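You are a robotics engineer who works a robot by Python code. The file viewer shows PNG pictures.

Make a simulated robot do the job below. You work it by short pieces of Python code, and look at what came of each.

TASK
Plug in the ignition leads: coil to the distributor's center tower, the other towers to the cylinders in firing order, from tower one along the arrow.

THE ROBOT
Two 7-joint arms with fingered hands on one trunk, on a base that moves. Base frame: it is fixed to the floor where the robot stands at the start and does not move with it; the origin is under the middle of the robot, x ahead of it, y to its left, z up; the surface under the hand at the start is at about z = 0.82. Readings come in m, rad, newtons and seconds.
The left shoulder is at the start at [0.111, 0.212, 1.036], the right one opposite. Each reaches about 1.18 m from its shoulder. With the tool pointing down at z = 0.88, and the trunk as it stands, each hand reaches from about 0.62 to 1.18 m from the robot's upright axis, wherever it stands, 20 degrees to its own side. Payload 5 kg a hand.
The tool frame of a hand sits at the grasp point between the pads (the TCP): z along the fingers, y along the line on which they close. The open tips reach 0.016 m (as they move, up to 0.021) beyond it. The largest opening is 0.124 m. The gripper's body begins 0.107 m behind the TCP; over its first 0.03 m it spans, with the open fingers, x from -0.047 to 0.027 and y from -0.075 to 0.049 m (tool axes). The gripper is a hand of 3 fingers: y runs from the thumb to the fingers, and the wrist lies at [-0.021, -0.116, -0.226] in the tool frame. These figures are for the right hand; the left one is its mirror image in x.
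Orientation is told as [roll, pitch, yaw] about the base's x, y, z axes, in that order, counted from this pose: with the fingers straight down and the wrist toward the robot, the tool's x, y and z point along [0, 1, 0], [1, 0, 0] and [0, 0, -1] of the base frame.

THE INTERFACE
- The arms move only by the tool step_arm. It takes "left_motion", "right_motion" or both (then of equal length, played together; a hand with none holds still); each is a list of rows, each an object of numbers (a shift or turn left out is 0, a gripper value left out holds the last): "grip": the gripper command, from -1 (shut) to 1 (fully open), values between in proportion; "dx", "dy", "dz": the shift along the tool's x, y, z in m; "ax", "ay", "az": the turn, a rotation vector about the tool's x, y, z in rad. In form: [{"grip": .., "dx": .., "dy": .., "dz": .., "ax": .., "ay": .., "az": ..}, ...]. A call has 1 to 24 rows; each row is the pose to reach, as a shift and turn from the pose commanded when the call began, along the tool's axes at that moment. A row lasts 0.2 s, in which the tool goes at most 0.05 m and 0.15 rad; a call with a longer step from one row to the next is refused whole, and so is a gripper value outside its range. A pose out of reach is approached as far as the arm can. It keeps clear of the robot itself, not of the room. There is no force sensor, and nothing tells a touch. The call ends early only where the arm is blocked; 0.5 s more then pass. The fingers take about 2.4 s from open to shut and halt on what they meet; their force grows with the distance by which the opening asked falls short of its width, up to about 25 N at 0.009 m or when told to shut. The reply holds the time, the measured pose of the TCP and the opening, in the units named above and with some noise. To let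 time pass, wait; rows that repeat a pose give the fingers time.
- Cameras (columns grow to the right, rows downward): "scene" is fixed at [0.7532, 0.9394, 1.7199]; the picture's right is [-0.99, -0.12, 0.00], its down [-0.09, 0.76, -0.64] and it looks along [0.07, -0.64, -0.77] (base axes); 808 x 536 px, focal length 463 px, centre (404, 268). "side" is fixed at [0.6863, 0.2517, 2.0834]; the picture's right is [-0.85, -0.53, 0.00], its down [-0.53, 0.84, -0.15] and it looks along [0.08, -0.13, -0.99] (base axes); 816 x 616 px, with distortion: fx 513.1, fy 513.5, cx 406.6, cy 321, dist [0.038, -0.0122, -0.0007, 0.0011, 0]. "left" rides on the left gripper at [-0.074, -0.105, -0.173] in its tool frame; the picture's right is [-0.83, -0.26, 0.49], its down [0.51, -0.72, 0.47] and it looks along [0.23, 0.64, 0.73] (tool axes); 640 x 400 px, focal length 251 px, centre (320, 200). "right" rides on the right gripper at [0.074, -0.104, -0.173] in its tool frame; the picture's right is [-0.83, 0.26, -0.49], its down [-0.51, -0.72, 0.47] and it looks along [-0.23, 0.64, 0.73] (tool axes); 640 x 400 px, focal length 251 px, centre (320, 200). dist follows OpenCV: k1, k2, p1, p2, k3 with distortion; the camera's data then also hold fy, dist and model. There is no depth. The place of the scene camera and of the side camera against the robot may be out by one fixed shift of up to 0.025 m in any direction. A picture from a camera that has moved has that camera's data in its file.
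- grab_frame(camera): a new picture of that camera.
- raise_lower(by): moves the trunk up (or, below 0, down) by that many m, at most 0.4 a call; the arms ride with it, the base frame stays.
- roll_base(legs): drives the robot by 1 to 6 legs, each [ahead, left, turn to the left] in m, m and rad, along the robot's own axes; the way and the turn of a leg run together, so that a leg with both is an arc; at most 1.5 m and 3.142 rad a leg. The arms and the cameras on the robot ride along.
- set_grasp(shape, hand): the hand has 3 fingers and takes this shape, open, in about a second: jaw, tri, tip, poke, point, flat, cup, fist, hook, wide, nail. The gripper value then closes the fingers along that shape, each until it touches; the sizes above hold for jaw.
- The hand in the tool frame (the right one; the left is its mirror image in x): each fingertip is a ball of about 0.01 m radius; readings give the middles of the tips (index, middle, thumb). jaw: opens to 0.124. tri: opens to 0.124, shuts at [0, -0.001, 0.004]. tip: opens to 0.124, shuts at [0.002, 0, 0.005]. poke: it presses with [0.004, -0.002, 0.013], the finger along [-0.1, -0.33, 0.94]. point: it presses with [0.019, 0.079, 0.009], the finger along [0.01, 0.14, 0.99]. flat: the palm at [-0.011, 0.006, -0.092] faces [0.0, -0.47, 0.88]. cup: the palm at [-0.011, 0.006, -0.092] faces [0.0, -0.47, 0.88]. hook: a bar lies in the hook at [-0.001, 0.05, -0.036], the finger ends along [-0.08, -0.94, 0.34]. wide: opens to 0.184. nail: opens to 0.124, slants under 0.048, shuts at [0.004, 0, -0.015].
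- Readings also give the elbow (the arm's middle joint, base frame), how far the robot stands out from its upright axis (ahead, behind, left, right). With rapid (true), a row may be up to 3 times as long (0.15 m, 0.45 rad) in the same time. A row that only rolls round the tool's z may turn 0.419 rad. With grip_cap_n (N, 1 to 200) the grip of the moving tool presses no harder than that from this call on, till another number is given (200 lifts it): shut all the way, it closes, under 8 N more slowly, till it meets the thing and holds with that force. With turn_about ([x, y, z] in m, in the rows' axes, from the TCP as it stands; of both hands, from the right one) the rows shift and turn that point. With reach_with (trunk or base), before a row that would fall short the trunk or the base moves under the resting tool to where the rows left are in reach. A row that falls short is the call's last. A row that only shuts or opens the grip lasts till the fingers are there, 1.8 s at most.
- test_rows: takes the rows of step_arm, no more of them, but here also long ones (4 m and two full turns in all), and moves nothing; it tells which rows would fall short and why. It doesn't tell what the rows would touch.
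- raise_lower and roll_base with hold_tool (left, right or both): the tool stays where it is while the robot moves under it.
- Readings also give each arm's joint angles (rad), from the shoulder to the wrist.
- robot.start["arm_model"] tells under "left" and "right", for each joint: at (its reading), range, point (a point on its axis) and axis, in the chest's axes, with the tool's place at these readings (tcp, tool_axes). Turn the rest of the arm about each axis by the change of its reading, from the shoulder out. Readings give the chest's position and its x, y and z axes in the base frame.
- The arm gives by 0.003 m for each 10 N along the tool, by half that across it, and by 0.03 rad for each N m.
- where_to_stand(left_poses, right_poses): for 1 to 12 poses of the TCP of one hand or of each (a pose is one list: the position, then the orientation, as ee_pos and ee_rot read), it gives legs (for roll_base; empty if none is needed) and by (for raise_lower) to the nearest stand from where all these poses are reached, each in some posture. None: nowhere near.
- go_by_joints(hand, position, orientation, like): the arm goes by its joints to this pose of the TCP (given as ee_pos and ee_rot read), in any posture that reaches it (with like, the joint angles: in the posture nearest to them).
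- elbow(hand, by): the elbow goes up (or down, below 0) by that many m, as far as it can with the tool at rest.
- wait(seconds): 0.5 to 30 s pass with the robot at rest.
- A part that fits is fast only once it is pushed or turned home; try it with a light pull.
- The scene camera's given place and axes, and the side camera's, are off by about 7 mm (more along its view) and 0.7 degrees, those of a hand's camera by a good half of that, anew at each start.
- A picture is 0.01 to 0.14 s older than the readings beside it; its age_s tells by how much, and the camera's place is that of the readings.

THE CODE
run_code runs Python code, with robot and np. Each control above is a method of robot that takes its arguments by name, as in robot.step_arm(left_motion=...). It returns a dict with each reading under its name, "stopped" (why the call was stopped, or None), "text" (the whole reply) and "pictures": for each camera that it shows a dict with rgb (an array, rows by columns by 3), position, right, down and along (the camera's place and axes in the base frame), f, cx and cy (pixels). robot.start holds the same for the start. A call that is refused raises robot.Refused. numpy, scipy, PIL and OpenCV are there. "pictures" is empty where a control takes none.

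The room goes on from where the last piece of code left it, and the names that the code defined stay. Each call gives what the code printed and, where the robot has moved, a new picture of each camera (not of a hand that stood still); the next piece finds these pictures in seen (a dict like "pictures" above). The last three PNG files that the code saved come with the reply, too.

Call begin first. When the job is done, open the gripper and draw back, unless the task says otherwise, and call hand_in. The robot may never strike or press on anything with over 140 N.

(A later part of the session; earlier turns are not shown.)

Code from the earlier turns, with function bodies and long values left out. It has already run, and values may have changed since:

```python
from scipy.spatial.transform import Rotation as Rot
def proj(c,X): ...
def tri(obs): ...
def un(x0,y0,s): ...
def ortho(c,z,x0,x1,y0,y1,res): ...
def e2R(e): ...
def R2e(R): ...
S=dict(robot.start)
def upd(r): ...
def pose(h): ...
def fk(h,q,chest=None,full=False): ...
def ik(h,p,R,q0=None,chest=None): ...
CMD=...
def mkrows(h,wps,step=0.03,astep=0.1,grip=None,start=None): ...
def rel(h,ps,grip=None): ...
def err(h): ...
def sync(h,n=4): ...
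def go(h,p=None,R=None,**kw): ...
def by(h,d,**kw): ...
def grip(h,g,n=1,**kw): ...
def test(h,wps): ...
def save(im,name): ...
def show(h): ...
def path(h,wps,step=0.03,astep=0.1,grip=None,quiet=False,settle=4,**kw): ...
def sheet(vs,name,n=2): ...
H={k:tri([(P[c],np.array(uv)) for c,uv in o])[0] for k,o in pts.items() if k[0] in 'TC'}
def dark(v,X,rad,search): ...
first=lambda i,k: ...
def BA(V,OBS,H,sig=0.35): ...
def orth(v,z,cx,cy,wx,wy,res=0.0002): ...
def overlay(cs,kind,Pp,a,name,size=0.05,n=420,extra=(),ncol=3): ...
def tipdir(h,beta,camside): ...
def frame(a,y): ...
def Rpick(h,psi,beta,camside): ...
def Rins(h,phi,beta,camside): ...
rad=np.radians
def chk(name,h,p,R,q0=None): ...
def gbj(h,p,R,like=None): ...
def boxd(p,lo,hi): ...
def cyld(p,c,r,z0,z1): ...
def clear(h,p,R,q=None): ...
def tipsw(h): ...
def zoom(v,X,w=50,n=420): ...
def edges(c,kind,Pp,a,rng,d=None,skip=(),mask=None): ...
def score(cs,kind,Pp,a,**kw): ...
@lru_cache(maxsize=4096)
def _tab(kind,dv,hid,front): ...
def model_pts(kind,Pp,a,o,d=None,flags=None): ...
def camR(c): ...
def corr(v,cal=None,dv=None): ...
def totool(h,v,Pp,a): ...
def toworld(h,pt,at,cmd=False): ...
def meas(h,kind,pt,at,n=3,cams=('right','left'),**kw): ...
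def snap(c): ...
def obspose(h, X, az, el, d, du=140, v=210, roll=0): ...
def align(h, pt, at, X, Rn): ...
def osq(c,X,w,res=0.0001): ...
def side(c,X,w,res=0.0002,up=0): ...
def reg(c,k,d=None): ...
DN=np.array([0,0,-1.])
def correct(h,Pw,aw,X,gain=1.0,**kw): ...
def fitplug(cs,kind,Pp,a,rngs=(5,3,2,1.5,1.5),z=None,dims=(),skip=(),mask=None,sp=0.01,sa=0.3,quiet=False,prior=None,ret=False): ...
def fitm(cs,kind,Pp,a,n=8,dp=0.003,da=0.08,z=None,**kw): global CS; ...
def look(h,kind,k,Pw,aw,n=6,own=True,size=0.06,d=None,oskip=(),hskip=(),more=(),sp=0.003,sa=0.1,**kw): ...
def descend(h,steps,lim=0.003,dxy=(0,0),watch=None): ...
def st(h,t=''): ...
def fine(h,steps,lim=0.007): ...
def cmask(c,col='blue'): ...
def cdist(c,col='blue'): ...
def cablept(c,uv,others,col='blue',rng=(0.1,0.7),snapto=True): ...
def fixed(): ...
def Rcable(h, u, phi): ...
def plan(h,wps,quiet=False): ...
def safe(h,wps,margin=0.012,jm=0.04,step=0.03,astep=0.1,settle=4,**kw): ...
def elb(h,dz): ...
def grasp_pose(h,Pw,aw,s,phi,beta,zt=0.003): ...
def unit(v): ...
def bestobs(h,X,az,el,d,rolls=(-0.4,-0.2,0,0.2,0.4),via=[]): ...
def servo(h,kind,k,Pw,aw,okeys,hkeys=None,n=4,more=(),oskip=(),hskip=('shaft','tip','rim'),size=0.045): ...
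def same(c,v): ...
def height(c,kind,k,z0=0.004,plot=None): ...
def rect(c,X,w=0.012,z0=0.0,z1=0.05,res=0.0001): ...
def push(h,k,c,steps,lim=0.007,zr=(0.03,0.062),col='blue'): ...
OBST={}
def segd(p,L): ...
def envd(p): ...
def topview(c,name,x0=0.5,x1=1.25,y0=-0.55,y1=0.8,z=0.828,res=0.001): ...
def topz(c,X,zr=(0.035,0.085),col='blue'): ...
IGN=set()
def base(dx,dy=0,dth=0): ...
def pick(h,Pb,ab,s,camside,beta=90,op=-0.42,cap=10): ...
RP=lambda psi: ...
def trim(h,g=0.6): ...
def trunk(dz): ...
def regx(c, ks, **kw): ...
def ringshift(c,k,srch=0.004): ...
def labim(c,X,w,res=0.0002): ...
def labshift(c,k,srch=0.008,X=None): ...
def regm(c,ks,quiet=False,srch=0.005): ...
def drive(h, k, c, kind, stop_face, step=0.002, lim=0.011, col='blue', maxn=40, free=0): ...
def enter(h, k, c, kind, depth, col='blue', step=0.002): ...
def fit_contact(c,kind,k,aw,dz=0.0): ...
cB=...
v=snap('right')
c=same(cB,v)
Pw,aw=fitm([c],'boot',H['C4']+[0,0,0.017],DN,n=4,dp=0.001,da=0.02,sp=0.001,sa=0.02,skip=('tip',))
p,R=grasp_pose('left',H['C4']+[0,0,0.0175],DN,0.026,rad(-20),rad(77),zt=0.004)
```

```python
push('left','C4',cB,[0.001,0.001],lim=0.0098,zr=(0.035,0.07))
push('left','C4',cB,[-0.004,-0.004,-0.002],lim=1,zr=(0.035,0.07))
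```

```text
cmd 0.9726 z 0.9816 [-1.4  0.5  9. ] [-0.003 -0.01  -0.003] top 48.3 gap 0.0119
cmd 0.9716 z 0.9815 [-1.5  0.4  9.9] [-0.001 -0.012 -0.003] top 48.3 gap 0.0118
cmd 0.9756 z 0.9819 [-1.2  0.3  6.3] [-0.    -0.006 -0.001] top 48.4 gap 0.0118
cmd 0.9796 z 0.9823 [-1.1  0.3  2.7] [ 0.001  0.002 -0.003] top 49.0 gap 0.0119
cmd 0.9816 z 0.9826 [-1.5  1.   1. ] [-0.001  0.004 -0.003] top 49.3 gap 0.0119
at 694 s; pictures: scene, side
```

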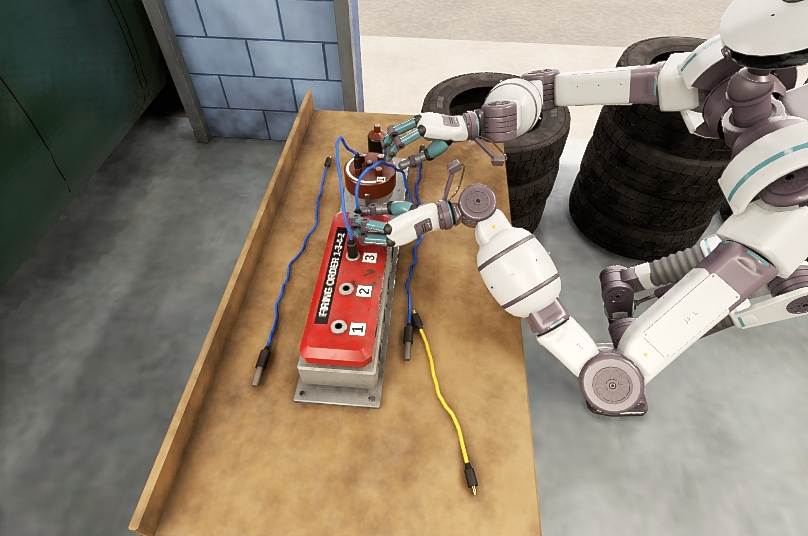

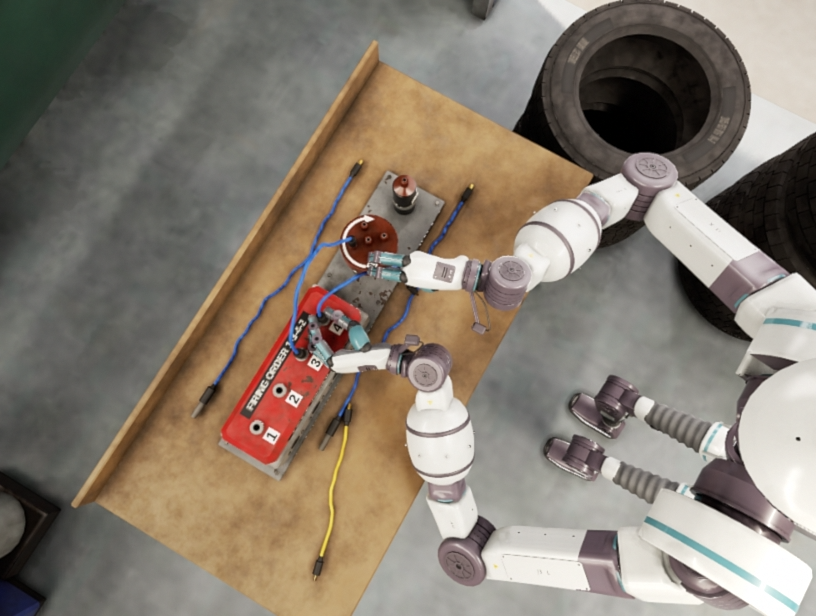

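```python
push('left','C4',cB,[-0.0015,-0.0015,-0.001],lim=1,zr=(0.035,0.07))
push('left','C4',cB,[0.004,0.004,0.003,0.002],lim=0.0088,zr=(0.035,0.07))
push('left','C4',cB,[-0.004,-0.003],lim=1,zr=(0.035,0.07))
grip('left',-0.45,2)
c=same(cB,snap('right'));print('top',topz(c,H['C4'],(0.035,0.07)))
save(side(c,H['C4'],0.06,up=0.03),'a.png')
```

```text
cmd 0.9831 z 0.9832 [-1.1  0.9  0.1] [ 0.     0.004 -0.003] top 49.7 gap 0.0122
cmd 0.9846 z 0.9836 [-1.3  1.1 -1. ] [-0.001  0.005 -0.003] top 50.3 gap 0.0121
cmd 0.9856 z 0.9847 [-0.   2.2 -0.9] [ 0.001  0.005 -0.003] top 51.0 gap 0.0121
cmd 0.9816 z 0.9833 [-0.   1.6  1.7] [ 0.002  0.001 -0.005] top 50.6 gap 0.0121
cmd 0.9776 z 0.9825 [-1.5  1.4  4.9] [ 0.    -0.005  0.   ] top 50.0 gap 0.0123
cmd 0.9746 z 0.9821 [-1.8  1.5  7.5] [ 0.002 -0.01  -0.003] top 49.7 gap 0.0123
cmd 0.9726 z 0.9825 [-0.8  2.2  9.9] [ 0.002 -0.01  -0.001] top 49.3 gap 0.0123
cmd 0.9766 z 0.9830 [-0.5  2.1  6.4] [ 0.003 -0.004  0.   ] top 49.6 gap 0.0123
cmd 0.9796 z 0.9822 [-1.6  0.7  2.6] [ 0.002 -0.001 -0.001] top 49.7 gap 0.0124
left gap 0.0357 [[-0.0119, 0.0261, 0.0051], [0.0125, 0.0269, 0.0049], [0.0001, -0.0282, 0.004]] None
top 49.60000000000001
at 706 s; pictures: scene, left, side, a.png
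```

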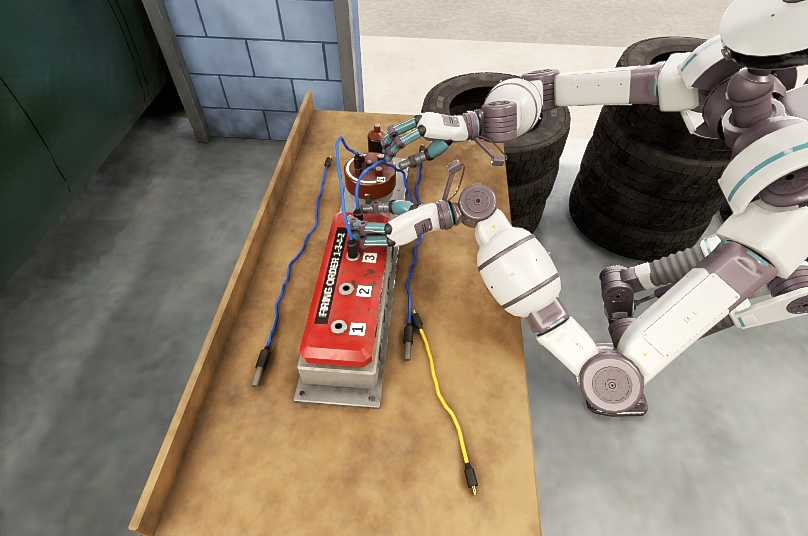

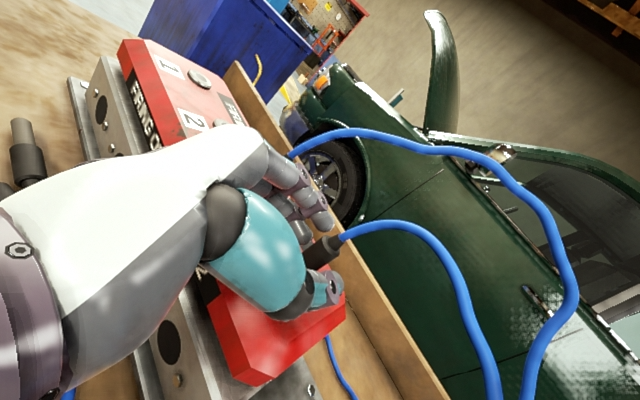

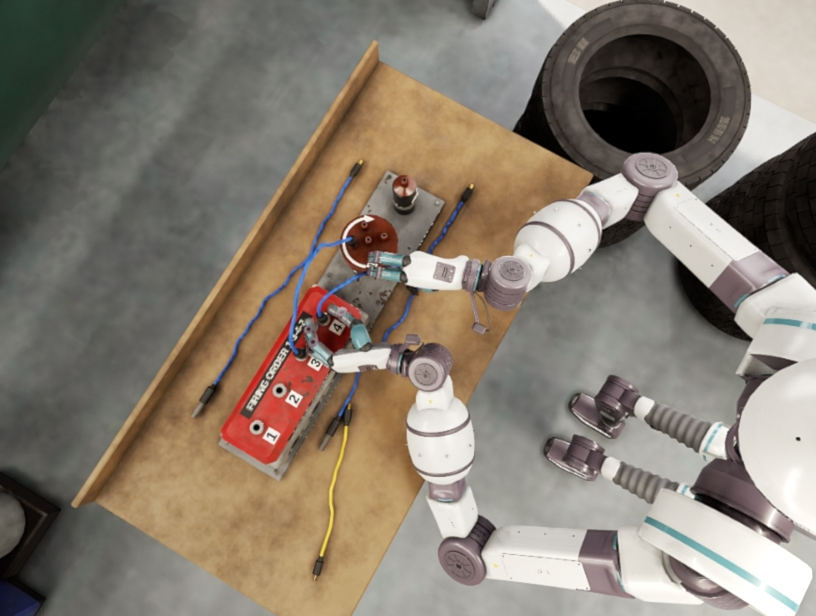

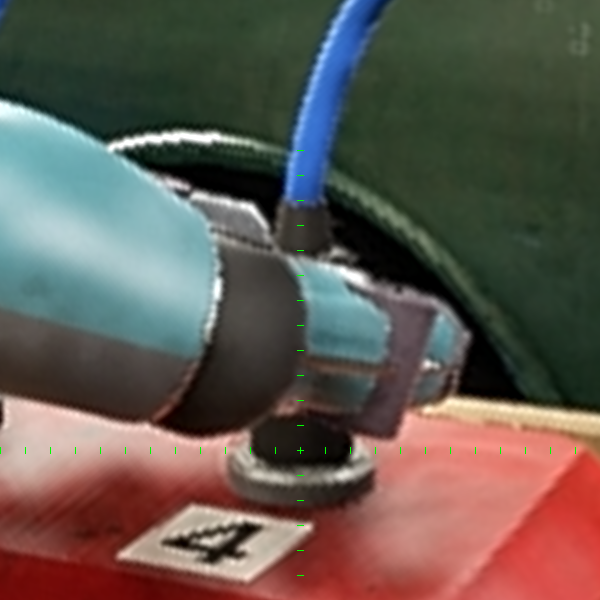

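```python
p,R=CMD['left'];go('left',p-R[:,2]*0.07+[0,0,0.005],R,step=0.015)
v=snap('right');c=regm(corr(v),['L4','L3'])
print('top C4',topz(c,H['C4'],(0.035,0.07)),'C3',topz(c,H['C3'],(0.035,0.07)))
save(np.hstack([side(c,H['C3'],0.04,res=0.00015,up=0.025),side(c,H['C4'],0.04,res=0.00015,up=0.025)]),'a.png')
```

```text
left at [0.8708 0.2235 1.0027] err mm [-0.8  1.7  2.3] rad [0.    0.001 0.   ] gap 0.036 q [1.222, 0.686, -0.641, 2.091, -0.22, -1.374, 2.464]
regm right [ 0.3  1.9  0.1  0.6 -0.4  1.1] res px [-0.1 -0.1  0.   0.1]
top C4 49.30000000000001 C3 35.10000000000001
at 708 s; pictures: scene, left, side, a.png
```

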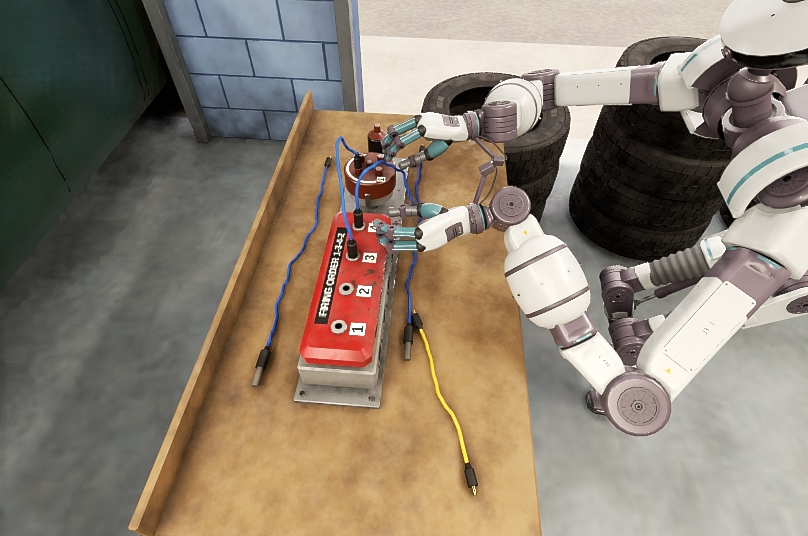

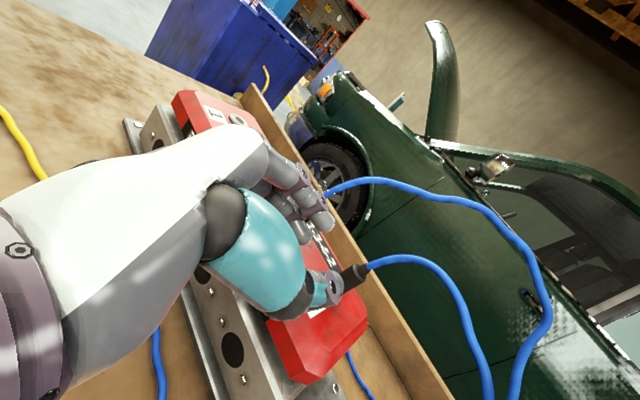

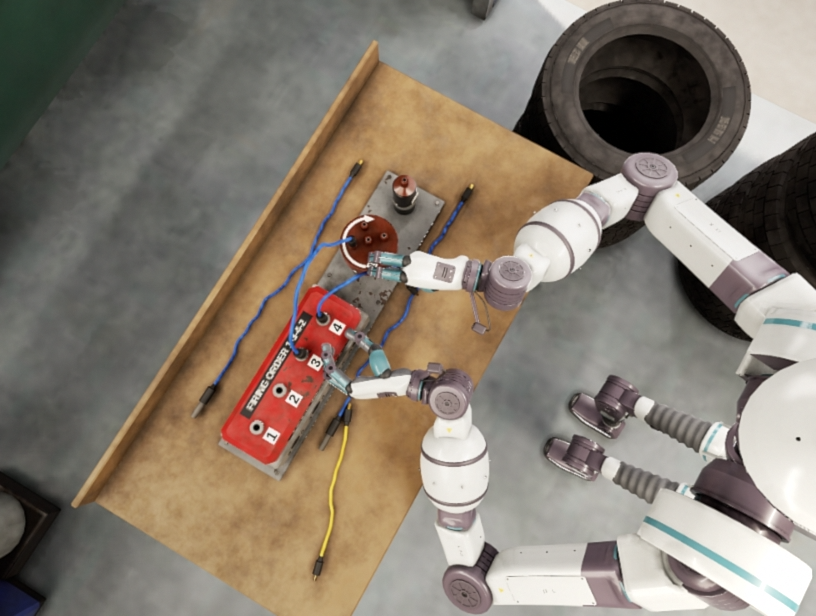

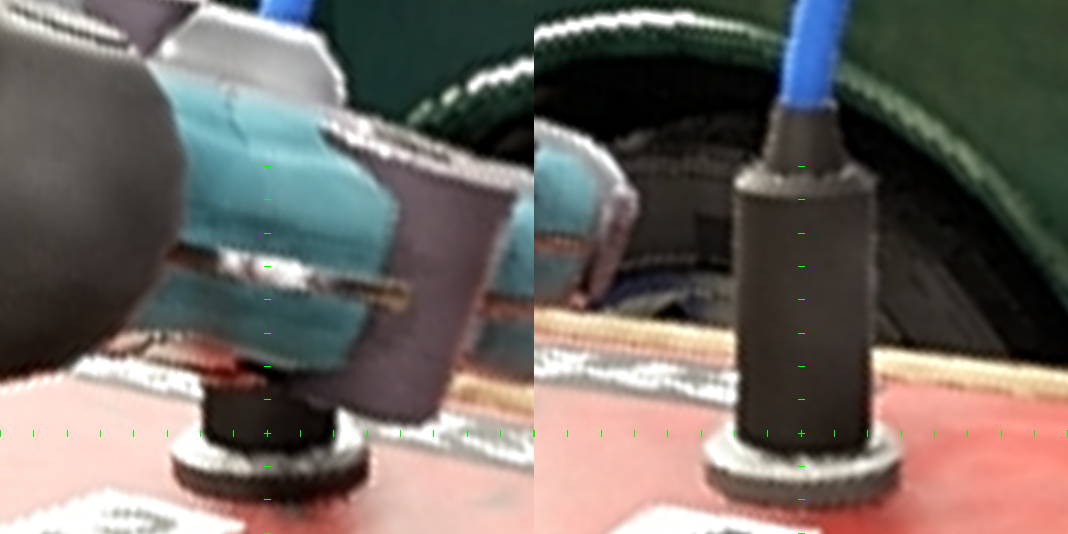

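```python
p,R=CMD['left'];safe('left',[(p+[-0.03,0.08,0.05],R)])
v=snap('right');c=regm(corr(v),['L4','L3'])
print('top C4',topz(c,H['C4'],(0.035,0.07)),'C3',topz(c,H['C3'],(0.035,0.07)))
save(np.hstack([side(c,H['C3'],0.04,res=0.00015,up=0.025),side(c,H['C4'],0.04,res=0.00015,up=0.025)]),'a.png')
print(OBST)
```

```text
plan left ikerr 0.0000 limit (0.34, 4) q [ 1.19  0.86 -0.51  2.17 -0.05 -1.34  2.45] [(0.043, 'fingers', 'engine'), (0.044, 'tips', 'engine')]
left at [0.8432 0.3026 1.0518] err mm [1.6 0.8 1.4] rad [ 0.     0.003 -0.003] gap 0.036 q [1.199, 0.86, -0.513, 2.176, -0.042, -1.346, 2.449]
regm right [ 0.2  1.8  0.2  0.4 -0.5  1.3] res px [-0.1 -0.1  0.   0.1]
top C4 49.400000000000006 C3 49.30000000000001
{'C': array([[0.9694, 0.024 , 0.98  ],
       [0.9693, 0.031 , 1.0292],
       [0.9786, 0.0584, 1.0637],
       [0.9889, 0.0795, 1.1081],
       [0.9861, 0.1229, 1.1298],
       [0.9767, 0.1671, 1.1317],
       [0.9659, 0.2033, 1.1154],
       [0.9546, 0.2345, 1.0947],
       [0.9474, 0.2651, 1.072 ],
       [0.9409, 0.2801, 1.0417],
       [0.9348, 0.288 , 1.0151],
       [0.9348, 0.288 , 0.9551]]), 'D': array([[0.9398, 0.1932, 1.0715],
       [0.9398, 0.17  , 1.0953],
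       [0.9289, 0.139 , 1.0957],
       [0.9182, 0.115 , 1.0797],
       [0.9098, 0.0937, 1.0637],
       [0.885 , 0.045 , 0.98  ],
       [0.86  , 0.03  , 0.9   ],
       [0.82  , 0.03  , 0.83  ]])}
at 709 s; pictures: scene, left, side, a.png
```

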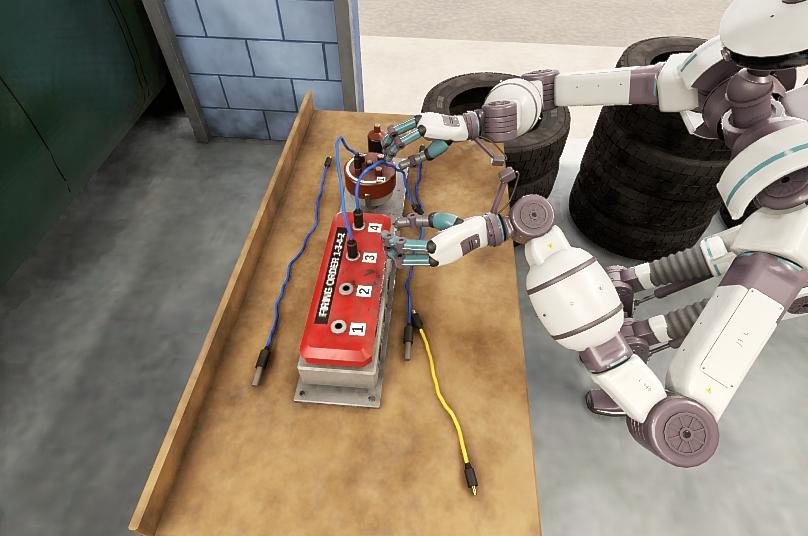

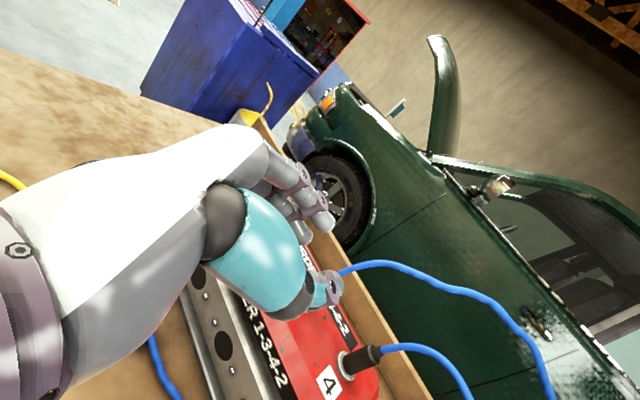

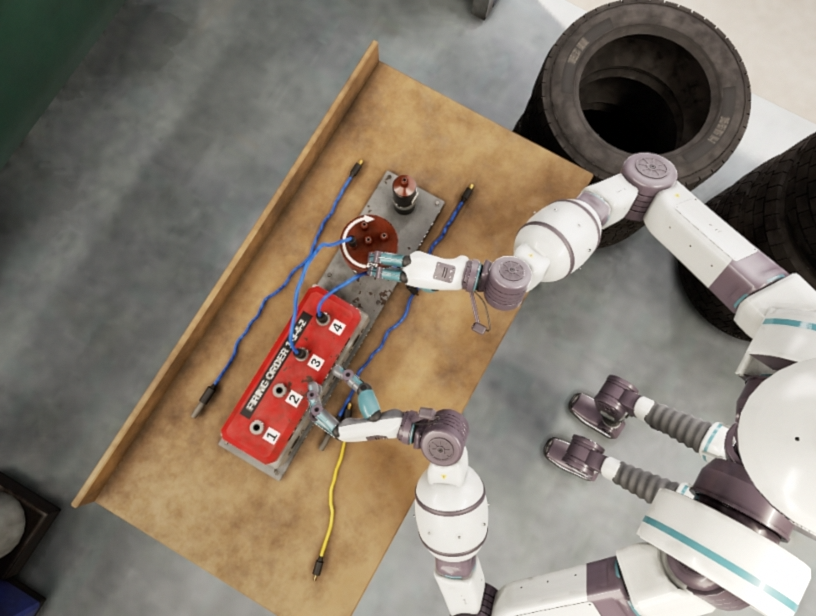

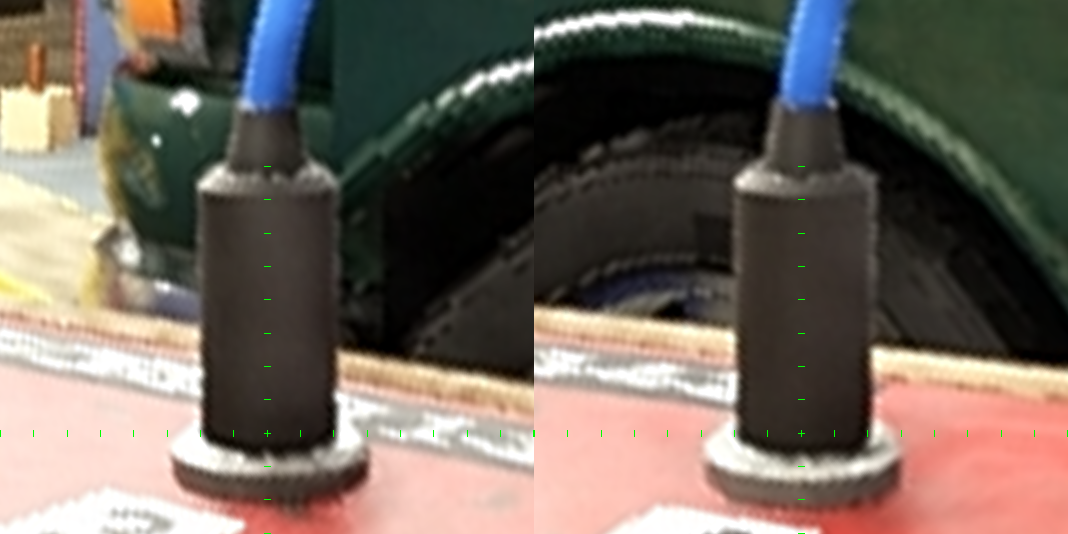

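```python
p,R=CMD['right'];print(R)
p2,R2=obspose('right',np.array([0.85,0.04,0.91]),rad(-140),rad(25),0.38,roll=0)
print(p2,np.round(R2e(R2),2))
safe('right',[(p-R[:,2]*0.06+[0,-0.02,0],R),(p2,R2)],margin=0.008)
```

```text
[[-0.3109  0.579   0.7537]
 [ 0.9388  0.3107  0.1486]
 [-0.1482  0.7538 -0.6402]]
[ 0.7915 -0.1527  1.0138] [-0.1  -0.71  0.6 ]
plan right ikerr 0.0000 limit (0.33, 4) q [ 1.69  1.12 -1.09  2.16  0.52 -0.6   0.85] [(0.036, 'tips', 'cableD'), (0.051, 'fingers', 'cableD')]
right at [ 0.795  -0.1534  1.0163] err mm [ 3.5 -0.7  2.5] rad [ 0.002 -0.002 -0.002] gap 0.0352 q [1.7, 1.114, -1.091, 2.161, 0.525, -0.602, 0.846]
at 712 s; pictures: scene, right, side
```

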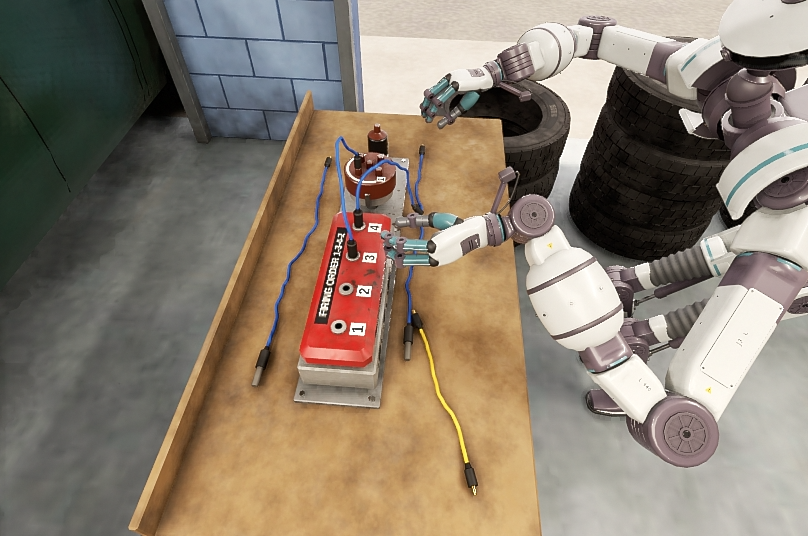

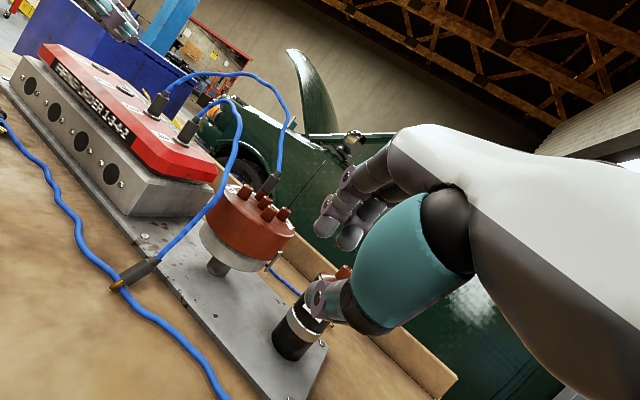

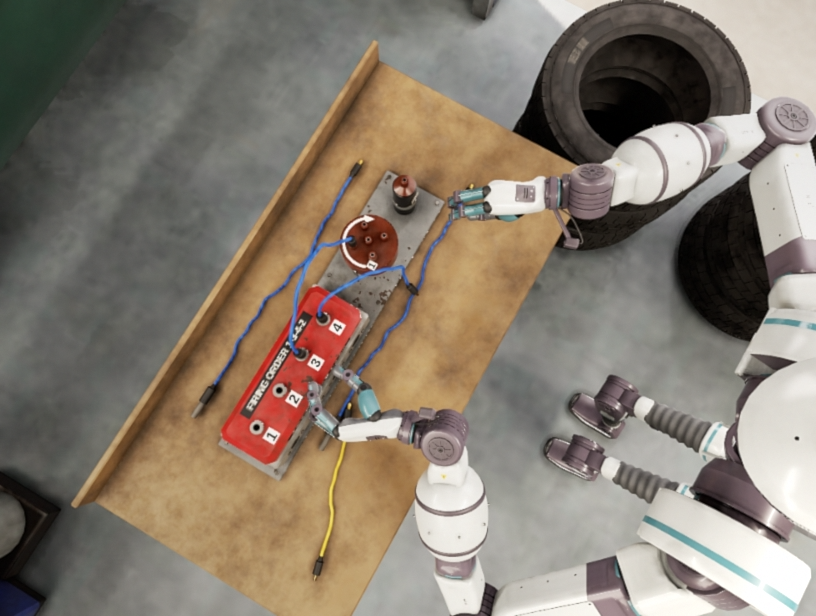

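```python
cr=regm(corr(snap('right')),['T1','T4','T3','L4','L3']);F=fixed()
pts=[]
for uv in[(163,254),(178,238),(195,221),(210,206),(220,190),(229,168),(235,145),(240,122),(228,102),(205,112)]:
    X,e=cablept(cr,uv,F,rng=(0.25,0.6));print(uv,np.round(X,4),e);pts.append(X)
pts=np.array(pts)
u=unit(pts[0]-pts[1])
Pb,ab=fitm([cr]+F,'pin',pts[0]+u*0.042,u,n=8,dp=0.004,da=0.15,sp=0.01,sa=0.3)
overlay(CS,'pin',Pb,ab,'a.png',0.05,n=400)
```

```text
weak L4 0.53
  weak L3 0.55
regm right [-1.8  0.   0.   0.5  1.5  2.1] res px [-0.4 -0.4  0.2  0.1  0.1  0.2]
(163, 254) [0.8328 0.0134 0.8696] -3.2
(178, 238) [0.839  0.0124 0.8938] -4.2
(195, 221) [0.8448 0.012  0.9218] -5.0
(210, 206) [0.8473 0.0091 0.9476] -3.7
(220, 190) [0.8507 0.0107 0.9701] -4.7
(229, 168) [0.8635 0.031  0.9959] -5.6
(235, 145) [0.8748 0.05   1.0203] -6.1
(240, 122) [0.8936 0.0817 1.046 ] -4.2
(228, 102) [0.9281 0.1544 1.058 ] -3.9
(205, 112) [0.9367 0.1945 1.021 ] -5.8
score 92.6 pin P [0.8082 0.0153 0.8317] a [-0.6068  0.0627 -0.7924] sd mm [0.3 0.2 0.3] [0.018 0.013 0.015] off []
at 712 s; pictures: a.png
```

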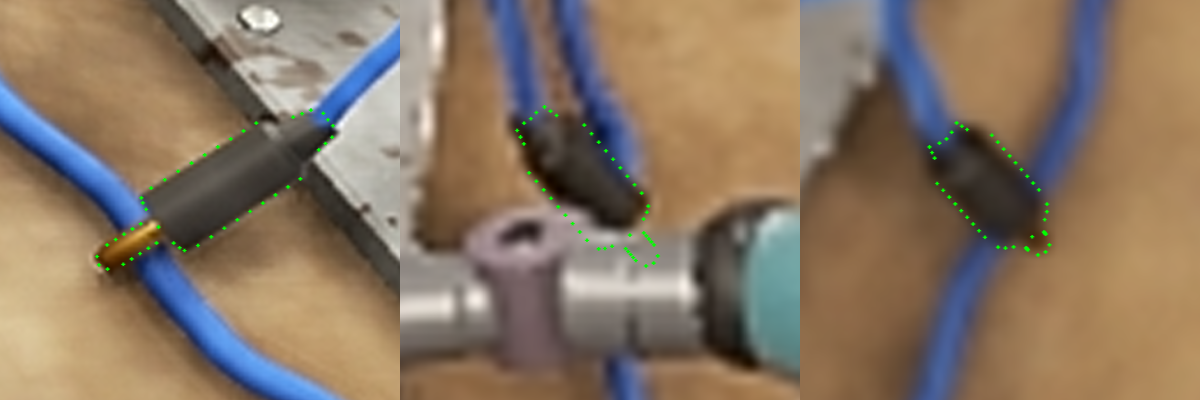

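```python
OBST['D']=np.vstack([pts,[H['C4']+[0,0,0.05]]])
print(IGN)
IGN_old=list(IGN)
for phi in(0,10,25):
    p,R=grasp_pose('right',Pb,ab,0.02,rad(phi),rad(80))
    print(phi,np.round(p,4),np.round(R[:,2],2))
    for t in([0.012,0.027,0.005],[-0.012,0.027,0.005],[0,-0.028,0.004],[0.013,0.016,0.005],[-0.013,0.016,0.005]):print('   ',np.round(p+R@np.array(t),4),end='')
    print()
    plan('right',[(p-R[:,2]*0.06,R),(p,R)])
```

```text
set()
0 [0.8183 0.0139 0.8497] [ 0.68  0.03 -0.74]
    [ 0.83   -0.0136  0.8525]    [ 0.8123 -0.0122  0.8363]    [0.8216 0.042  0.8486]    [ 0.8309 -0.0026  0.8538]    [ 0.8118 -0.0011  0.8363]
plan right ikerr 0.0000 limit (0.0, 6) q [ 1.1  -0.24 -0.52  1.72 -0.88 -1.9   1.97] [(0.003, 'tips', 'cableD'), (0.008, 'forearm', 'table')]
10 [0.8184 0.0134 0.8497] [ 0.67  0.2  -0.72]
    [ 0.8337 -0.0124  0.8497]    [ 0.8161 -0.0117  0.8334]    [0.8178 0.0416 0.8515]    [ 0.8331 -0.0016  0.8522]    [ 0.814  -0.0009  0.8346]
plan right ikerr 0.0000 limit (0.0, 6) q [ 1.11 -0.12 -0.55  1.82 -0.62 -1.89  2.  ] [(0.003, 'tips', 'cableD'), (0.012, 'forearm', 'table')]
25 [0.8185 0.0127 0.8495] [ 0.61  0.45 -0.65]
    [ 0.8388 -0.0091  0.846 ]    [ 0.8214 -0.0095  0.8295]    [0.8121 0.0395 0.8557]    [0.8361 0.0008 0.8502]    [0.8172 0.0004 0.8323]
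plan right ikerr 0.0000 limit (0.06, 6) q [ 1.27  0.24 -0.77  1.93 -0.02 -1.83  2.33] [(0.003, 'tips', 'cableD'), (0.006, 'forearm', 'table')]
at 712 s; pictures: none, as the robot has not moved
```

```python
Xc=(pts[2]+pts[3])/2;u=unit(pts[3]-pts[2]);print(Xc,u)
IGN.add('D')
for phi in(-35,-50,-60):
    R=Rcable('left',u,rad(phi));p=Xc-R[:,2]*0.004
    print(phi,np.round(R[:,2],2));plan('left',[(np.array([0.76,0.2,1.02]),R),(p-R[:,2]*0.06,R),(p,R)])
print(S['left_elbow'],S['chest_position'] if 'chest_position' in S else [k for k in S])
```

```text
[0.8461 0.0106 0.9347] [ 0.0946 -0.1124  0.9891]
-35 [ 0.81 -0.56 -0.14]
plan left ikerr 0.0000 limit (0.16, 4) q [ 1.15  0.43 -0.82  2.02 -0.48 -1.18  2.5 ] [(-0.004, 'forearm', 'table'), (0.019, 'tips', 'cap')]
-50 [ 0.64 -0.76 -0.15]
plan left ikerr 0.0000 limit (0.21, 4) q [ 1.14  0.54 -0.74  2.03 -0.19 -0.89  2.39] [(-0.001, 'forearm', 'table'), (0.019, 'knuckle', 'engine')]
-60 [ 0.49 -0.86 -0.14]
plan left ikerr 0.0000 limit (0.27, 4) q [ 1.17  0.61 -0.74  1.99  0.05 -0.7   2.28] [(0.002, 'forearm', 'table'), (0.005, 'knuckle', 'engine')]
[0.3189, 0.5611, 0.8887] ['stopped', 'text', 'time', 'left_ee_pos', 'left_ee_rot', 'left_finger_gap', 'left_shape', 'left_fingertips', 'left_joint angles', 'left_elbow', 'right_ee_pos', 'right_ee_rot', 'right_finger_gap', 'right_shape', 'right_fingertips', 'right_joint angles', 'right_elbow', 'trunk travel left (down, up)', 'robot x, y, heading', 'stands out', 'chest position', 'chest axes', 'pictures', 'arm_model', "right joints allow a turn about the tool's z of", 'taken', "left joints allow a turn about the tool's z of", 'stopped in row 22 (left hand)']
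at 712 s; pictures: none, as the robot has not moved
```

```python
Xc=pts[3]*0.6+pts[4]*0.4;u=unit(pts[4]-pts[2]);print(Xc,u)
def tiltdown(R,a):
    ax=unit(np.cross(R[:,2],DN));return Rot.from_rotvec(ax*a).as_matrix()@R
for phi in(-35,-45):
  for tl in(8,15):
    R=tiltdown(Rcable('left',u,rad(phi)),rad(tl));p=Xc-R[:,2]*0.004
    print(phi,np.round(R[:,2],2));plan('left',[(np.array([0.77,0.2,1.04]),R),(p-R[:,2]*0.06,R),(p,R)])
```

```text
[0.8486 0.0097 0.9566] [ 0.1205 -0.0269  0.9924]
-35 [ 0.79 -0.56 -0.25]
plan left ikerr 0.0000 limit (0.16, 4) q [ 1.26  0.44 -0.83  2.06 -0.27 -1.35  2.43] [(0.016, 'forearm', 'table'), (0.016, 'tips', 'cap')]
-35 [ 0.76 -0.54 -0.37]
plan left ikerr 0.0000 limit (0.17, 4) q [ 1.34  0.45 -0.86  2.06 -0.15 -1.46  2.36] [(0.016, 'tips', 'cap'), (0.022, 'forearm', 'table')]
-45 [ 0.68 -0.69 -0.24]
plan left ikerr 0.0000 limit (0.19, 4) q [ 1.24  0.51 -0.78  2.06 -0.1  -1.16  2.36] [(0.016, 'tips', 'cap'), (0.021, 'forearm', 'table')]
-45 [ 0.66 -0.66 -0.36]
plan left ikerr 0.0000 limit (0.2, 4) q [ 1.31  0.52 -0.81  2.06  0.   -1.27  2.29] [(0.016, 'tips', 'cap'), (0.022, 'fingers', 'cap')]
at 712 s; pictures: none, as the robot has not moved
```

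```python
R=tiltdown(Rcable('left',u,rad(-42)),rad(10));p=Xc-R[:,2]*0.004
ok=safe('left',[(np.array([0.79,0.2,1.05]),R),(p-R[:,2]*0.05,R)],margin=0.01)
cl=corr(snap('left'));cr=regm(corr(snap('right')),['T1','T4','T3'])
X,e=cablept(cr,proj(cr,Xc),[cl]+fixed(),rng=(0.25,0.6));print(X,e,pose('left')[1].T@(X-pose('left')[0]))
```

```text
plan left ikerr 0.0000 limit (0.23, 4) q [ 1.23  0.58 -0.77  2.18 -0.08 -1.29  2.36] [(0.042, 'fingers', 'engine'), (0.046, 'forearm', 'table')]
left at [0.8103 0.0426 0.9743] err mm [-0.  -2.1  2.7] rad [ 0.    -0.005 -0.001] gap 0.0359 q [1.229, 0.576, -0.768, 2.185, -0.089, -1.288, 2.365]
regm right [-0.4  0.5 -0.5 -0.4  0.6  0.5] res px [ 0.   0.  -0.2 -0.   0.2  0. ]
[0.8479 0.007  0.957 ] -7.2 [ 0.0025 -0.0008  0.0546]
at 716 s; pictures: scene, left, side
```

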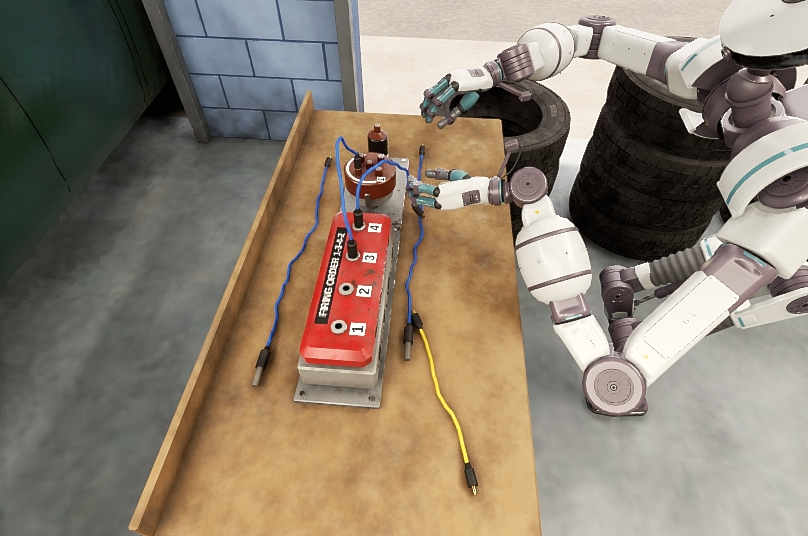

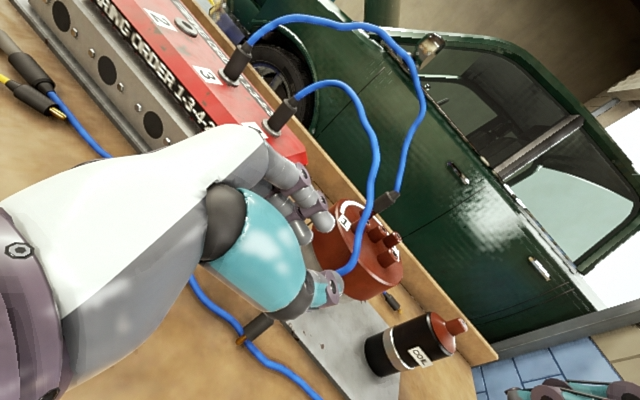

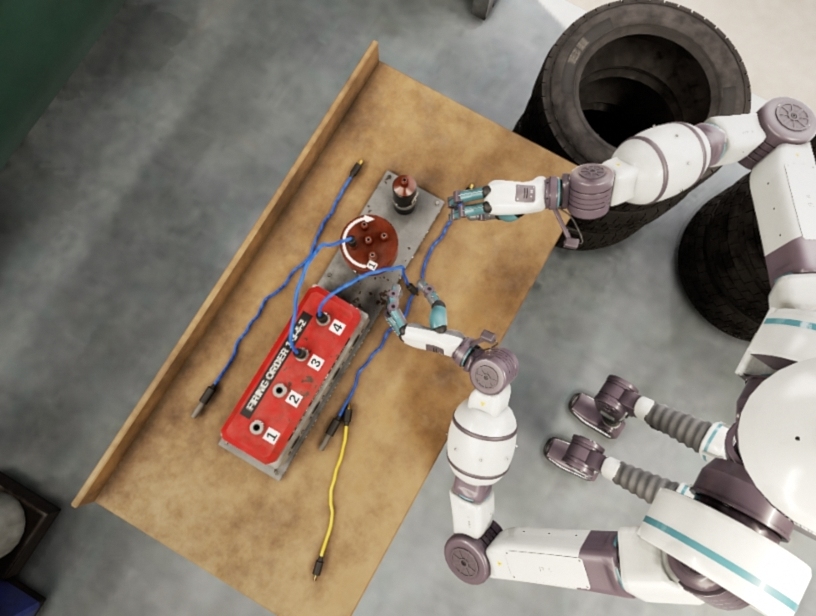

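```python
p,R=CMD['left'];go('left',p+R[:,2]*0.052,R,step=0.012)
grip('left',-1,3,grip_cap_n=6)
by('left',[0,0,0.04],step=0.01)
v=snap('right');save(v['rgb'],'a.png')
```

```text
left at [0.8437 0.0112 0.9581] err mm [-3.5  0.2  0.9] rad [ 0.    -0.005 -0.001] gap 0.0359 q [1.257, 0.496, -0.801, 2.072, -0.133, -1.248, 2.365]
left gap 0.0 [[-0.0131, 0.0038, 0.0046], [0.0129, 0.006, 0.0048], [0.0009, -0.0188, 0.0049]] None
left at [0.8448 0.0108 0.998 ] err mm [-2.4 -0.2  0.8] rad [-0.001 -0.004 -0.001] gap 0.0 q [1.311, 0.483, -0.778, 2.093, -0.075, -1.307, 2.327]
at 722 s; pictures: scene, left, side, a.png
```

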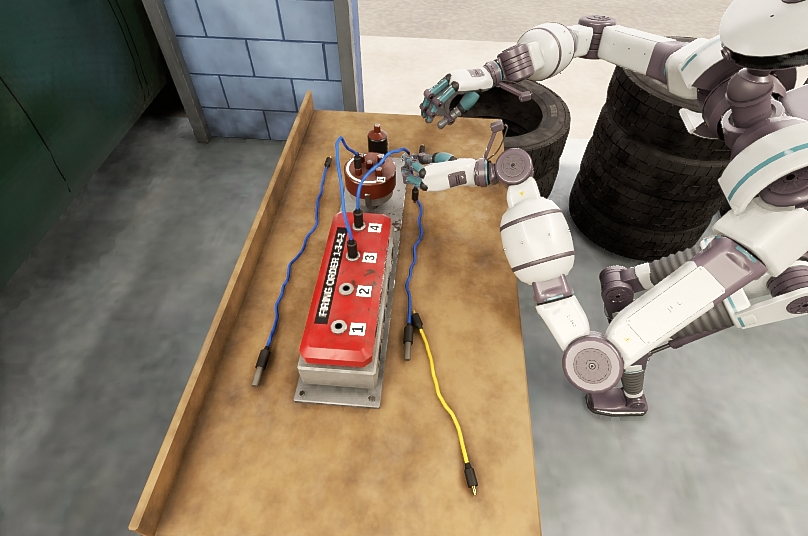

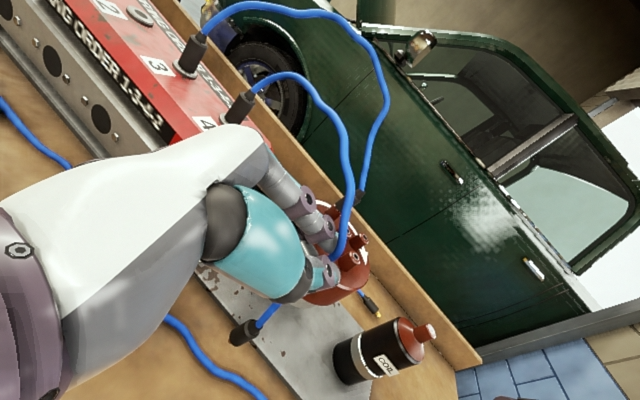

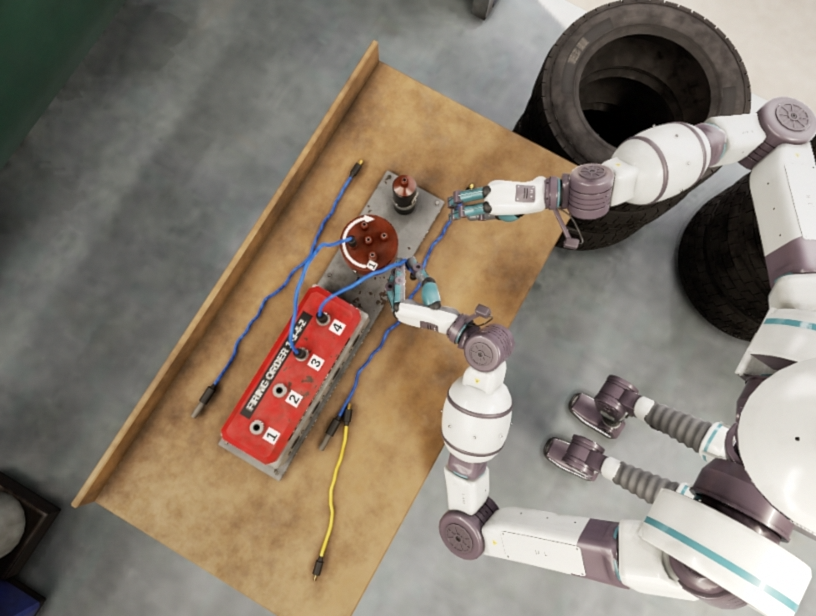

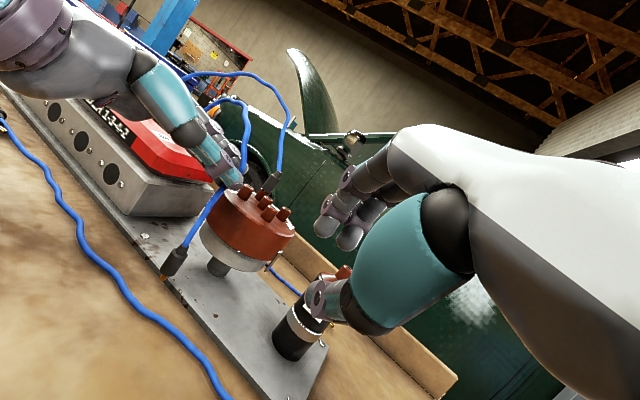

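```python
p,R=CMD['left']
R2=Rot.from_rotvec(unit([-0.9,0.4,0])*rad(10)).as_matrix()@R
print((R2@np.array([-1,0,0.])),(R@np.array([-1,0,0.])))
safe('left',[(np.array([0.858,0.035,1.105]),R2)],step=0.012)
robot.wait(seconds=1.0)
cr=regm(corr(snap('right')),['T1','T4','T3']);F=fixed();cl=corr(snap('left'))
save(cr['rgb'],'a.png')
```

```text
[0.3143 0.0106 0.9492] [ 0.2466 -0.1419  0.9587]
plan left ikerr 0.0000 limit (0.42, 4) q [ 1.45  0.45 -0.63  2.09  0.18 -1.43  2.32] [(0.023, 'forearm', 'table'), (0.052, 'tips', 'cap')]
left at [0.857  0.0377 1.1065] err mm [-1.   2.7  1.5] rad [ 0.004 -0.002 -0.002] gap 0.0 q [1.442, 0.461, -0.632, 2.093, 0.185, -1.426, 2.321]
regm right [-0.8 -0.2 -0.  -1.   0.4  1.3] res px [-0.3 -0.1  0.2  0.   0.   0. ]
at 727 s; pictures: scene, left, side, a.png
```

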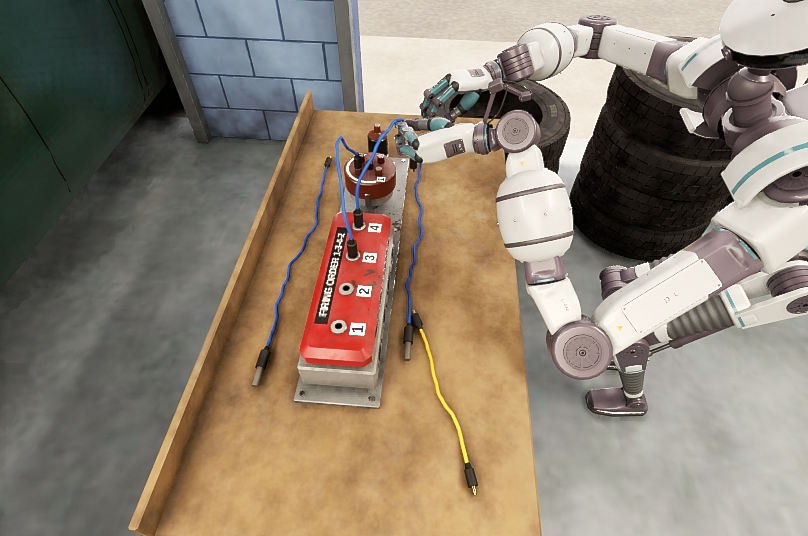

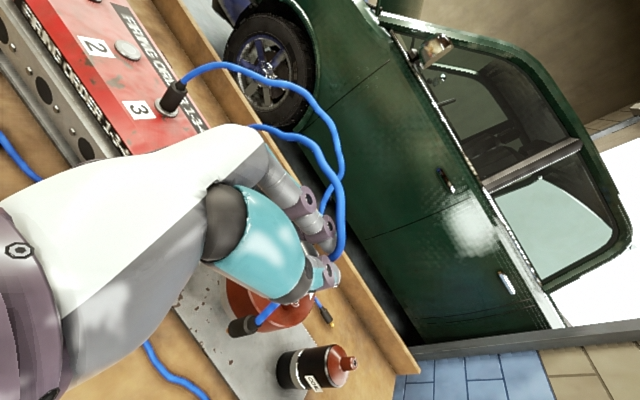

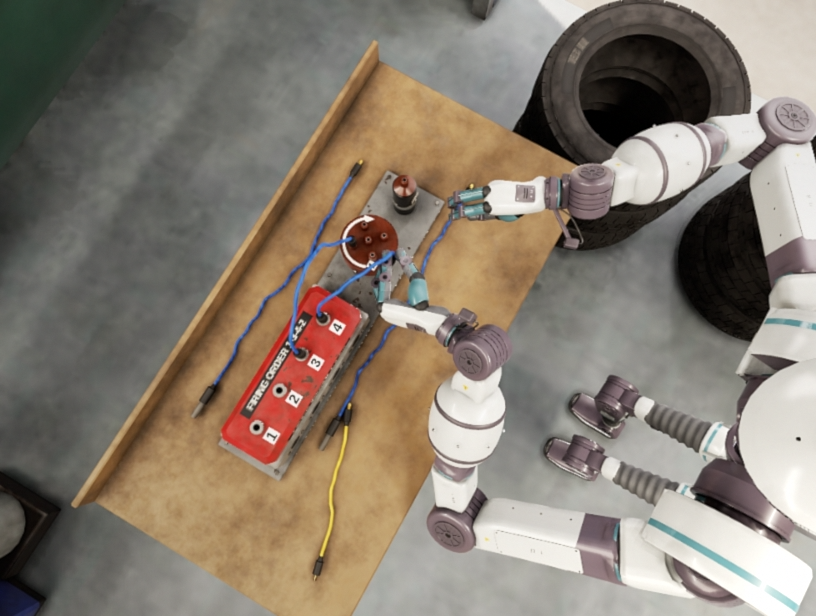

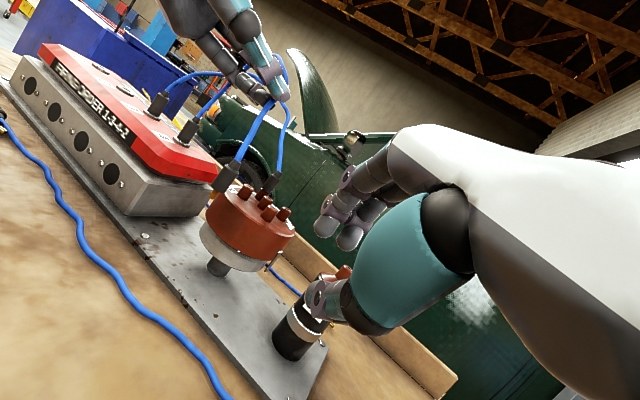

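```python
Xt,r=tri([(cr,(237,161)),(cl,(257,321))]);Xf,r2=tri([(cr,(219,187)),(cl,(234,330))]);print(Xt,r,Xf,r2,np.linalg.norm(Xt-Xf))
Pb,ab=fitm([cr,cl],'pin',Xf,unit(Xf-Xt),n=8,dp=0.003,da=0.1,sp=0.01,sa=0.3)
overlay(CS,'pin',Pb,ab,'a.png',0.05,n=400)
for phi in(20,30,45):
    p,R=grasp_pose('right',Pb,ab,0.021,rad(phi),rad(78));print(phi,p);plan('right',[(p-R[:,2]*0.06,R),(p,R)])
```

```text
[0.8346 0.0027 1.0152] [array([-0.3, -0. ]), array([ 0.3, -0. ])] [0.8323 0.0012 0.9786] [array([-1.1, -0. ]), array([ 1.1, -0.1])] 0.036692220372791955
score 54.5 pin P [0.8348 0.0025 0.9767] a [ 0.0149  0.0231 -0.9996] sd mm [0.2 0.2 0.3] [0.013 0.012 0.01 ] off []
20 [0.8317 0.001  0.9983]
plan right ikerr 0.0000 limit (0.24, 4) q [ 1.11  0.1  -0.67  2.03 -0.7  -1.46  2.24] [(0.031, 'forearm', 'table'), (0.041, 'tips', 'cap')]
30 [0.8319 0.0005 0.9983]
plan right ikerr 0.0000 limit (0.24, 4) q [ 1.1   0.2  -0.64  2.08 -0.5  -1.34  2.21] [(0.033, 'forearm', 'table'), (0.041, 'tips', 'cap')]
45 [ 0.8324 -0.0001  0.9982]
plan right ikerr 0.0000 limit (0.27, 4) q [ 1.12  0.35 -0.6   2.11 -0.18 -1.12  2.15] [(0.036, 'forearm', 'table'), (0.04, 'fingers', 'cap')]
at 727 s; pictures: a.png
```

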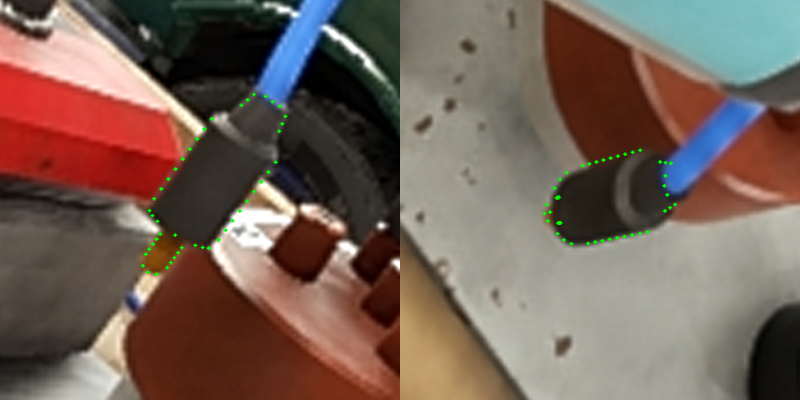

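```python
grip('right',-0.4,1)
p,R=grasp_pose('right',Pb,ab,0.0205,rad(35),rad(78))
ok=safe('right',[(p-R[:,2]*0.08+[0,-0.03,0],R),(p-R[:,2]*0.04,R)])
cr2=corr(snap('right'));cl=corr(snap('left'))
Pb,ab=fitm([dict(cr2,free=0.001),cl,cr],'pin',Pb,ab,n=4,dp=0.001,da=0.03,sp=0.005,sa=0.1)
overlay(CS,'pin',Pb,ab,'a.png',0.05,n=400)
print(pose('right')[1].T@(Pb-pose('right')[0]))
```

```text
right gap 0.0356 [[0.0126, 0.0278, 0.0049], [-0.012, 0.0275, 0.0056], [0.0007, -0.0291, 0.0036]] None
plan right ikerr 0.0000 limit (0.2, 4) q [ 1.08  0.31 -0.62  2.2  -0.37 -1.32  2.19] [(0.054, 'forearm', 'table'), (0.073, 'tips', 'cap')]
right at [ 0.8023 -0.0199  1.0064] err mm [2.4 2.4 1.3] rad [-0.001 -0.003 -0.   ] gap 0.0357 q [1.094, 0.312, -0.634, 2.194, -0.367, -1.325, 2.203]
score 71.9 pin P [0.8348 0.0024 0.9767] a [ 0.0153  0.0174 -0.9997] sd mm [0.3 0.2 0.3] [0.014 0.01  0.01 ] off [[0.1, -0.4, 0.1]]
[-0.022   0.0006  0.0441]
at 734 s; pictures: scene, right, side, a.png
```

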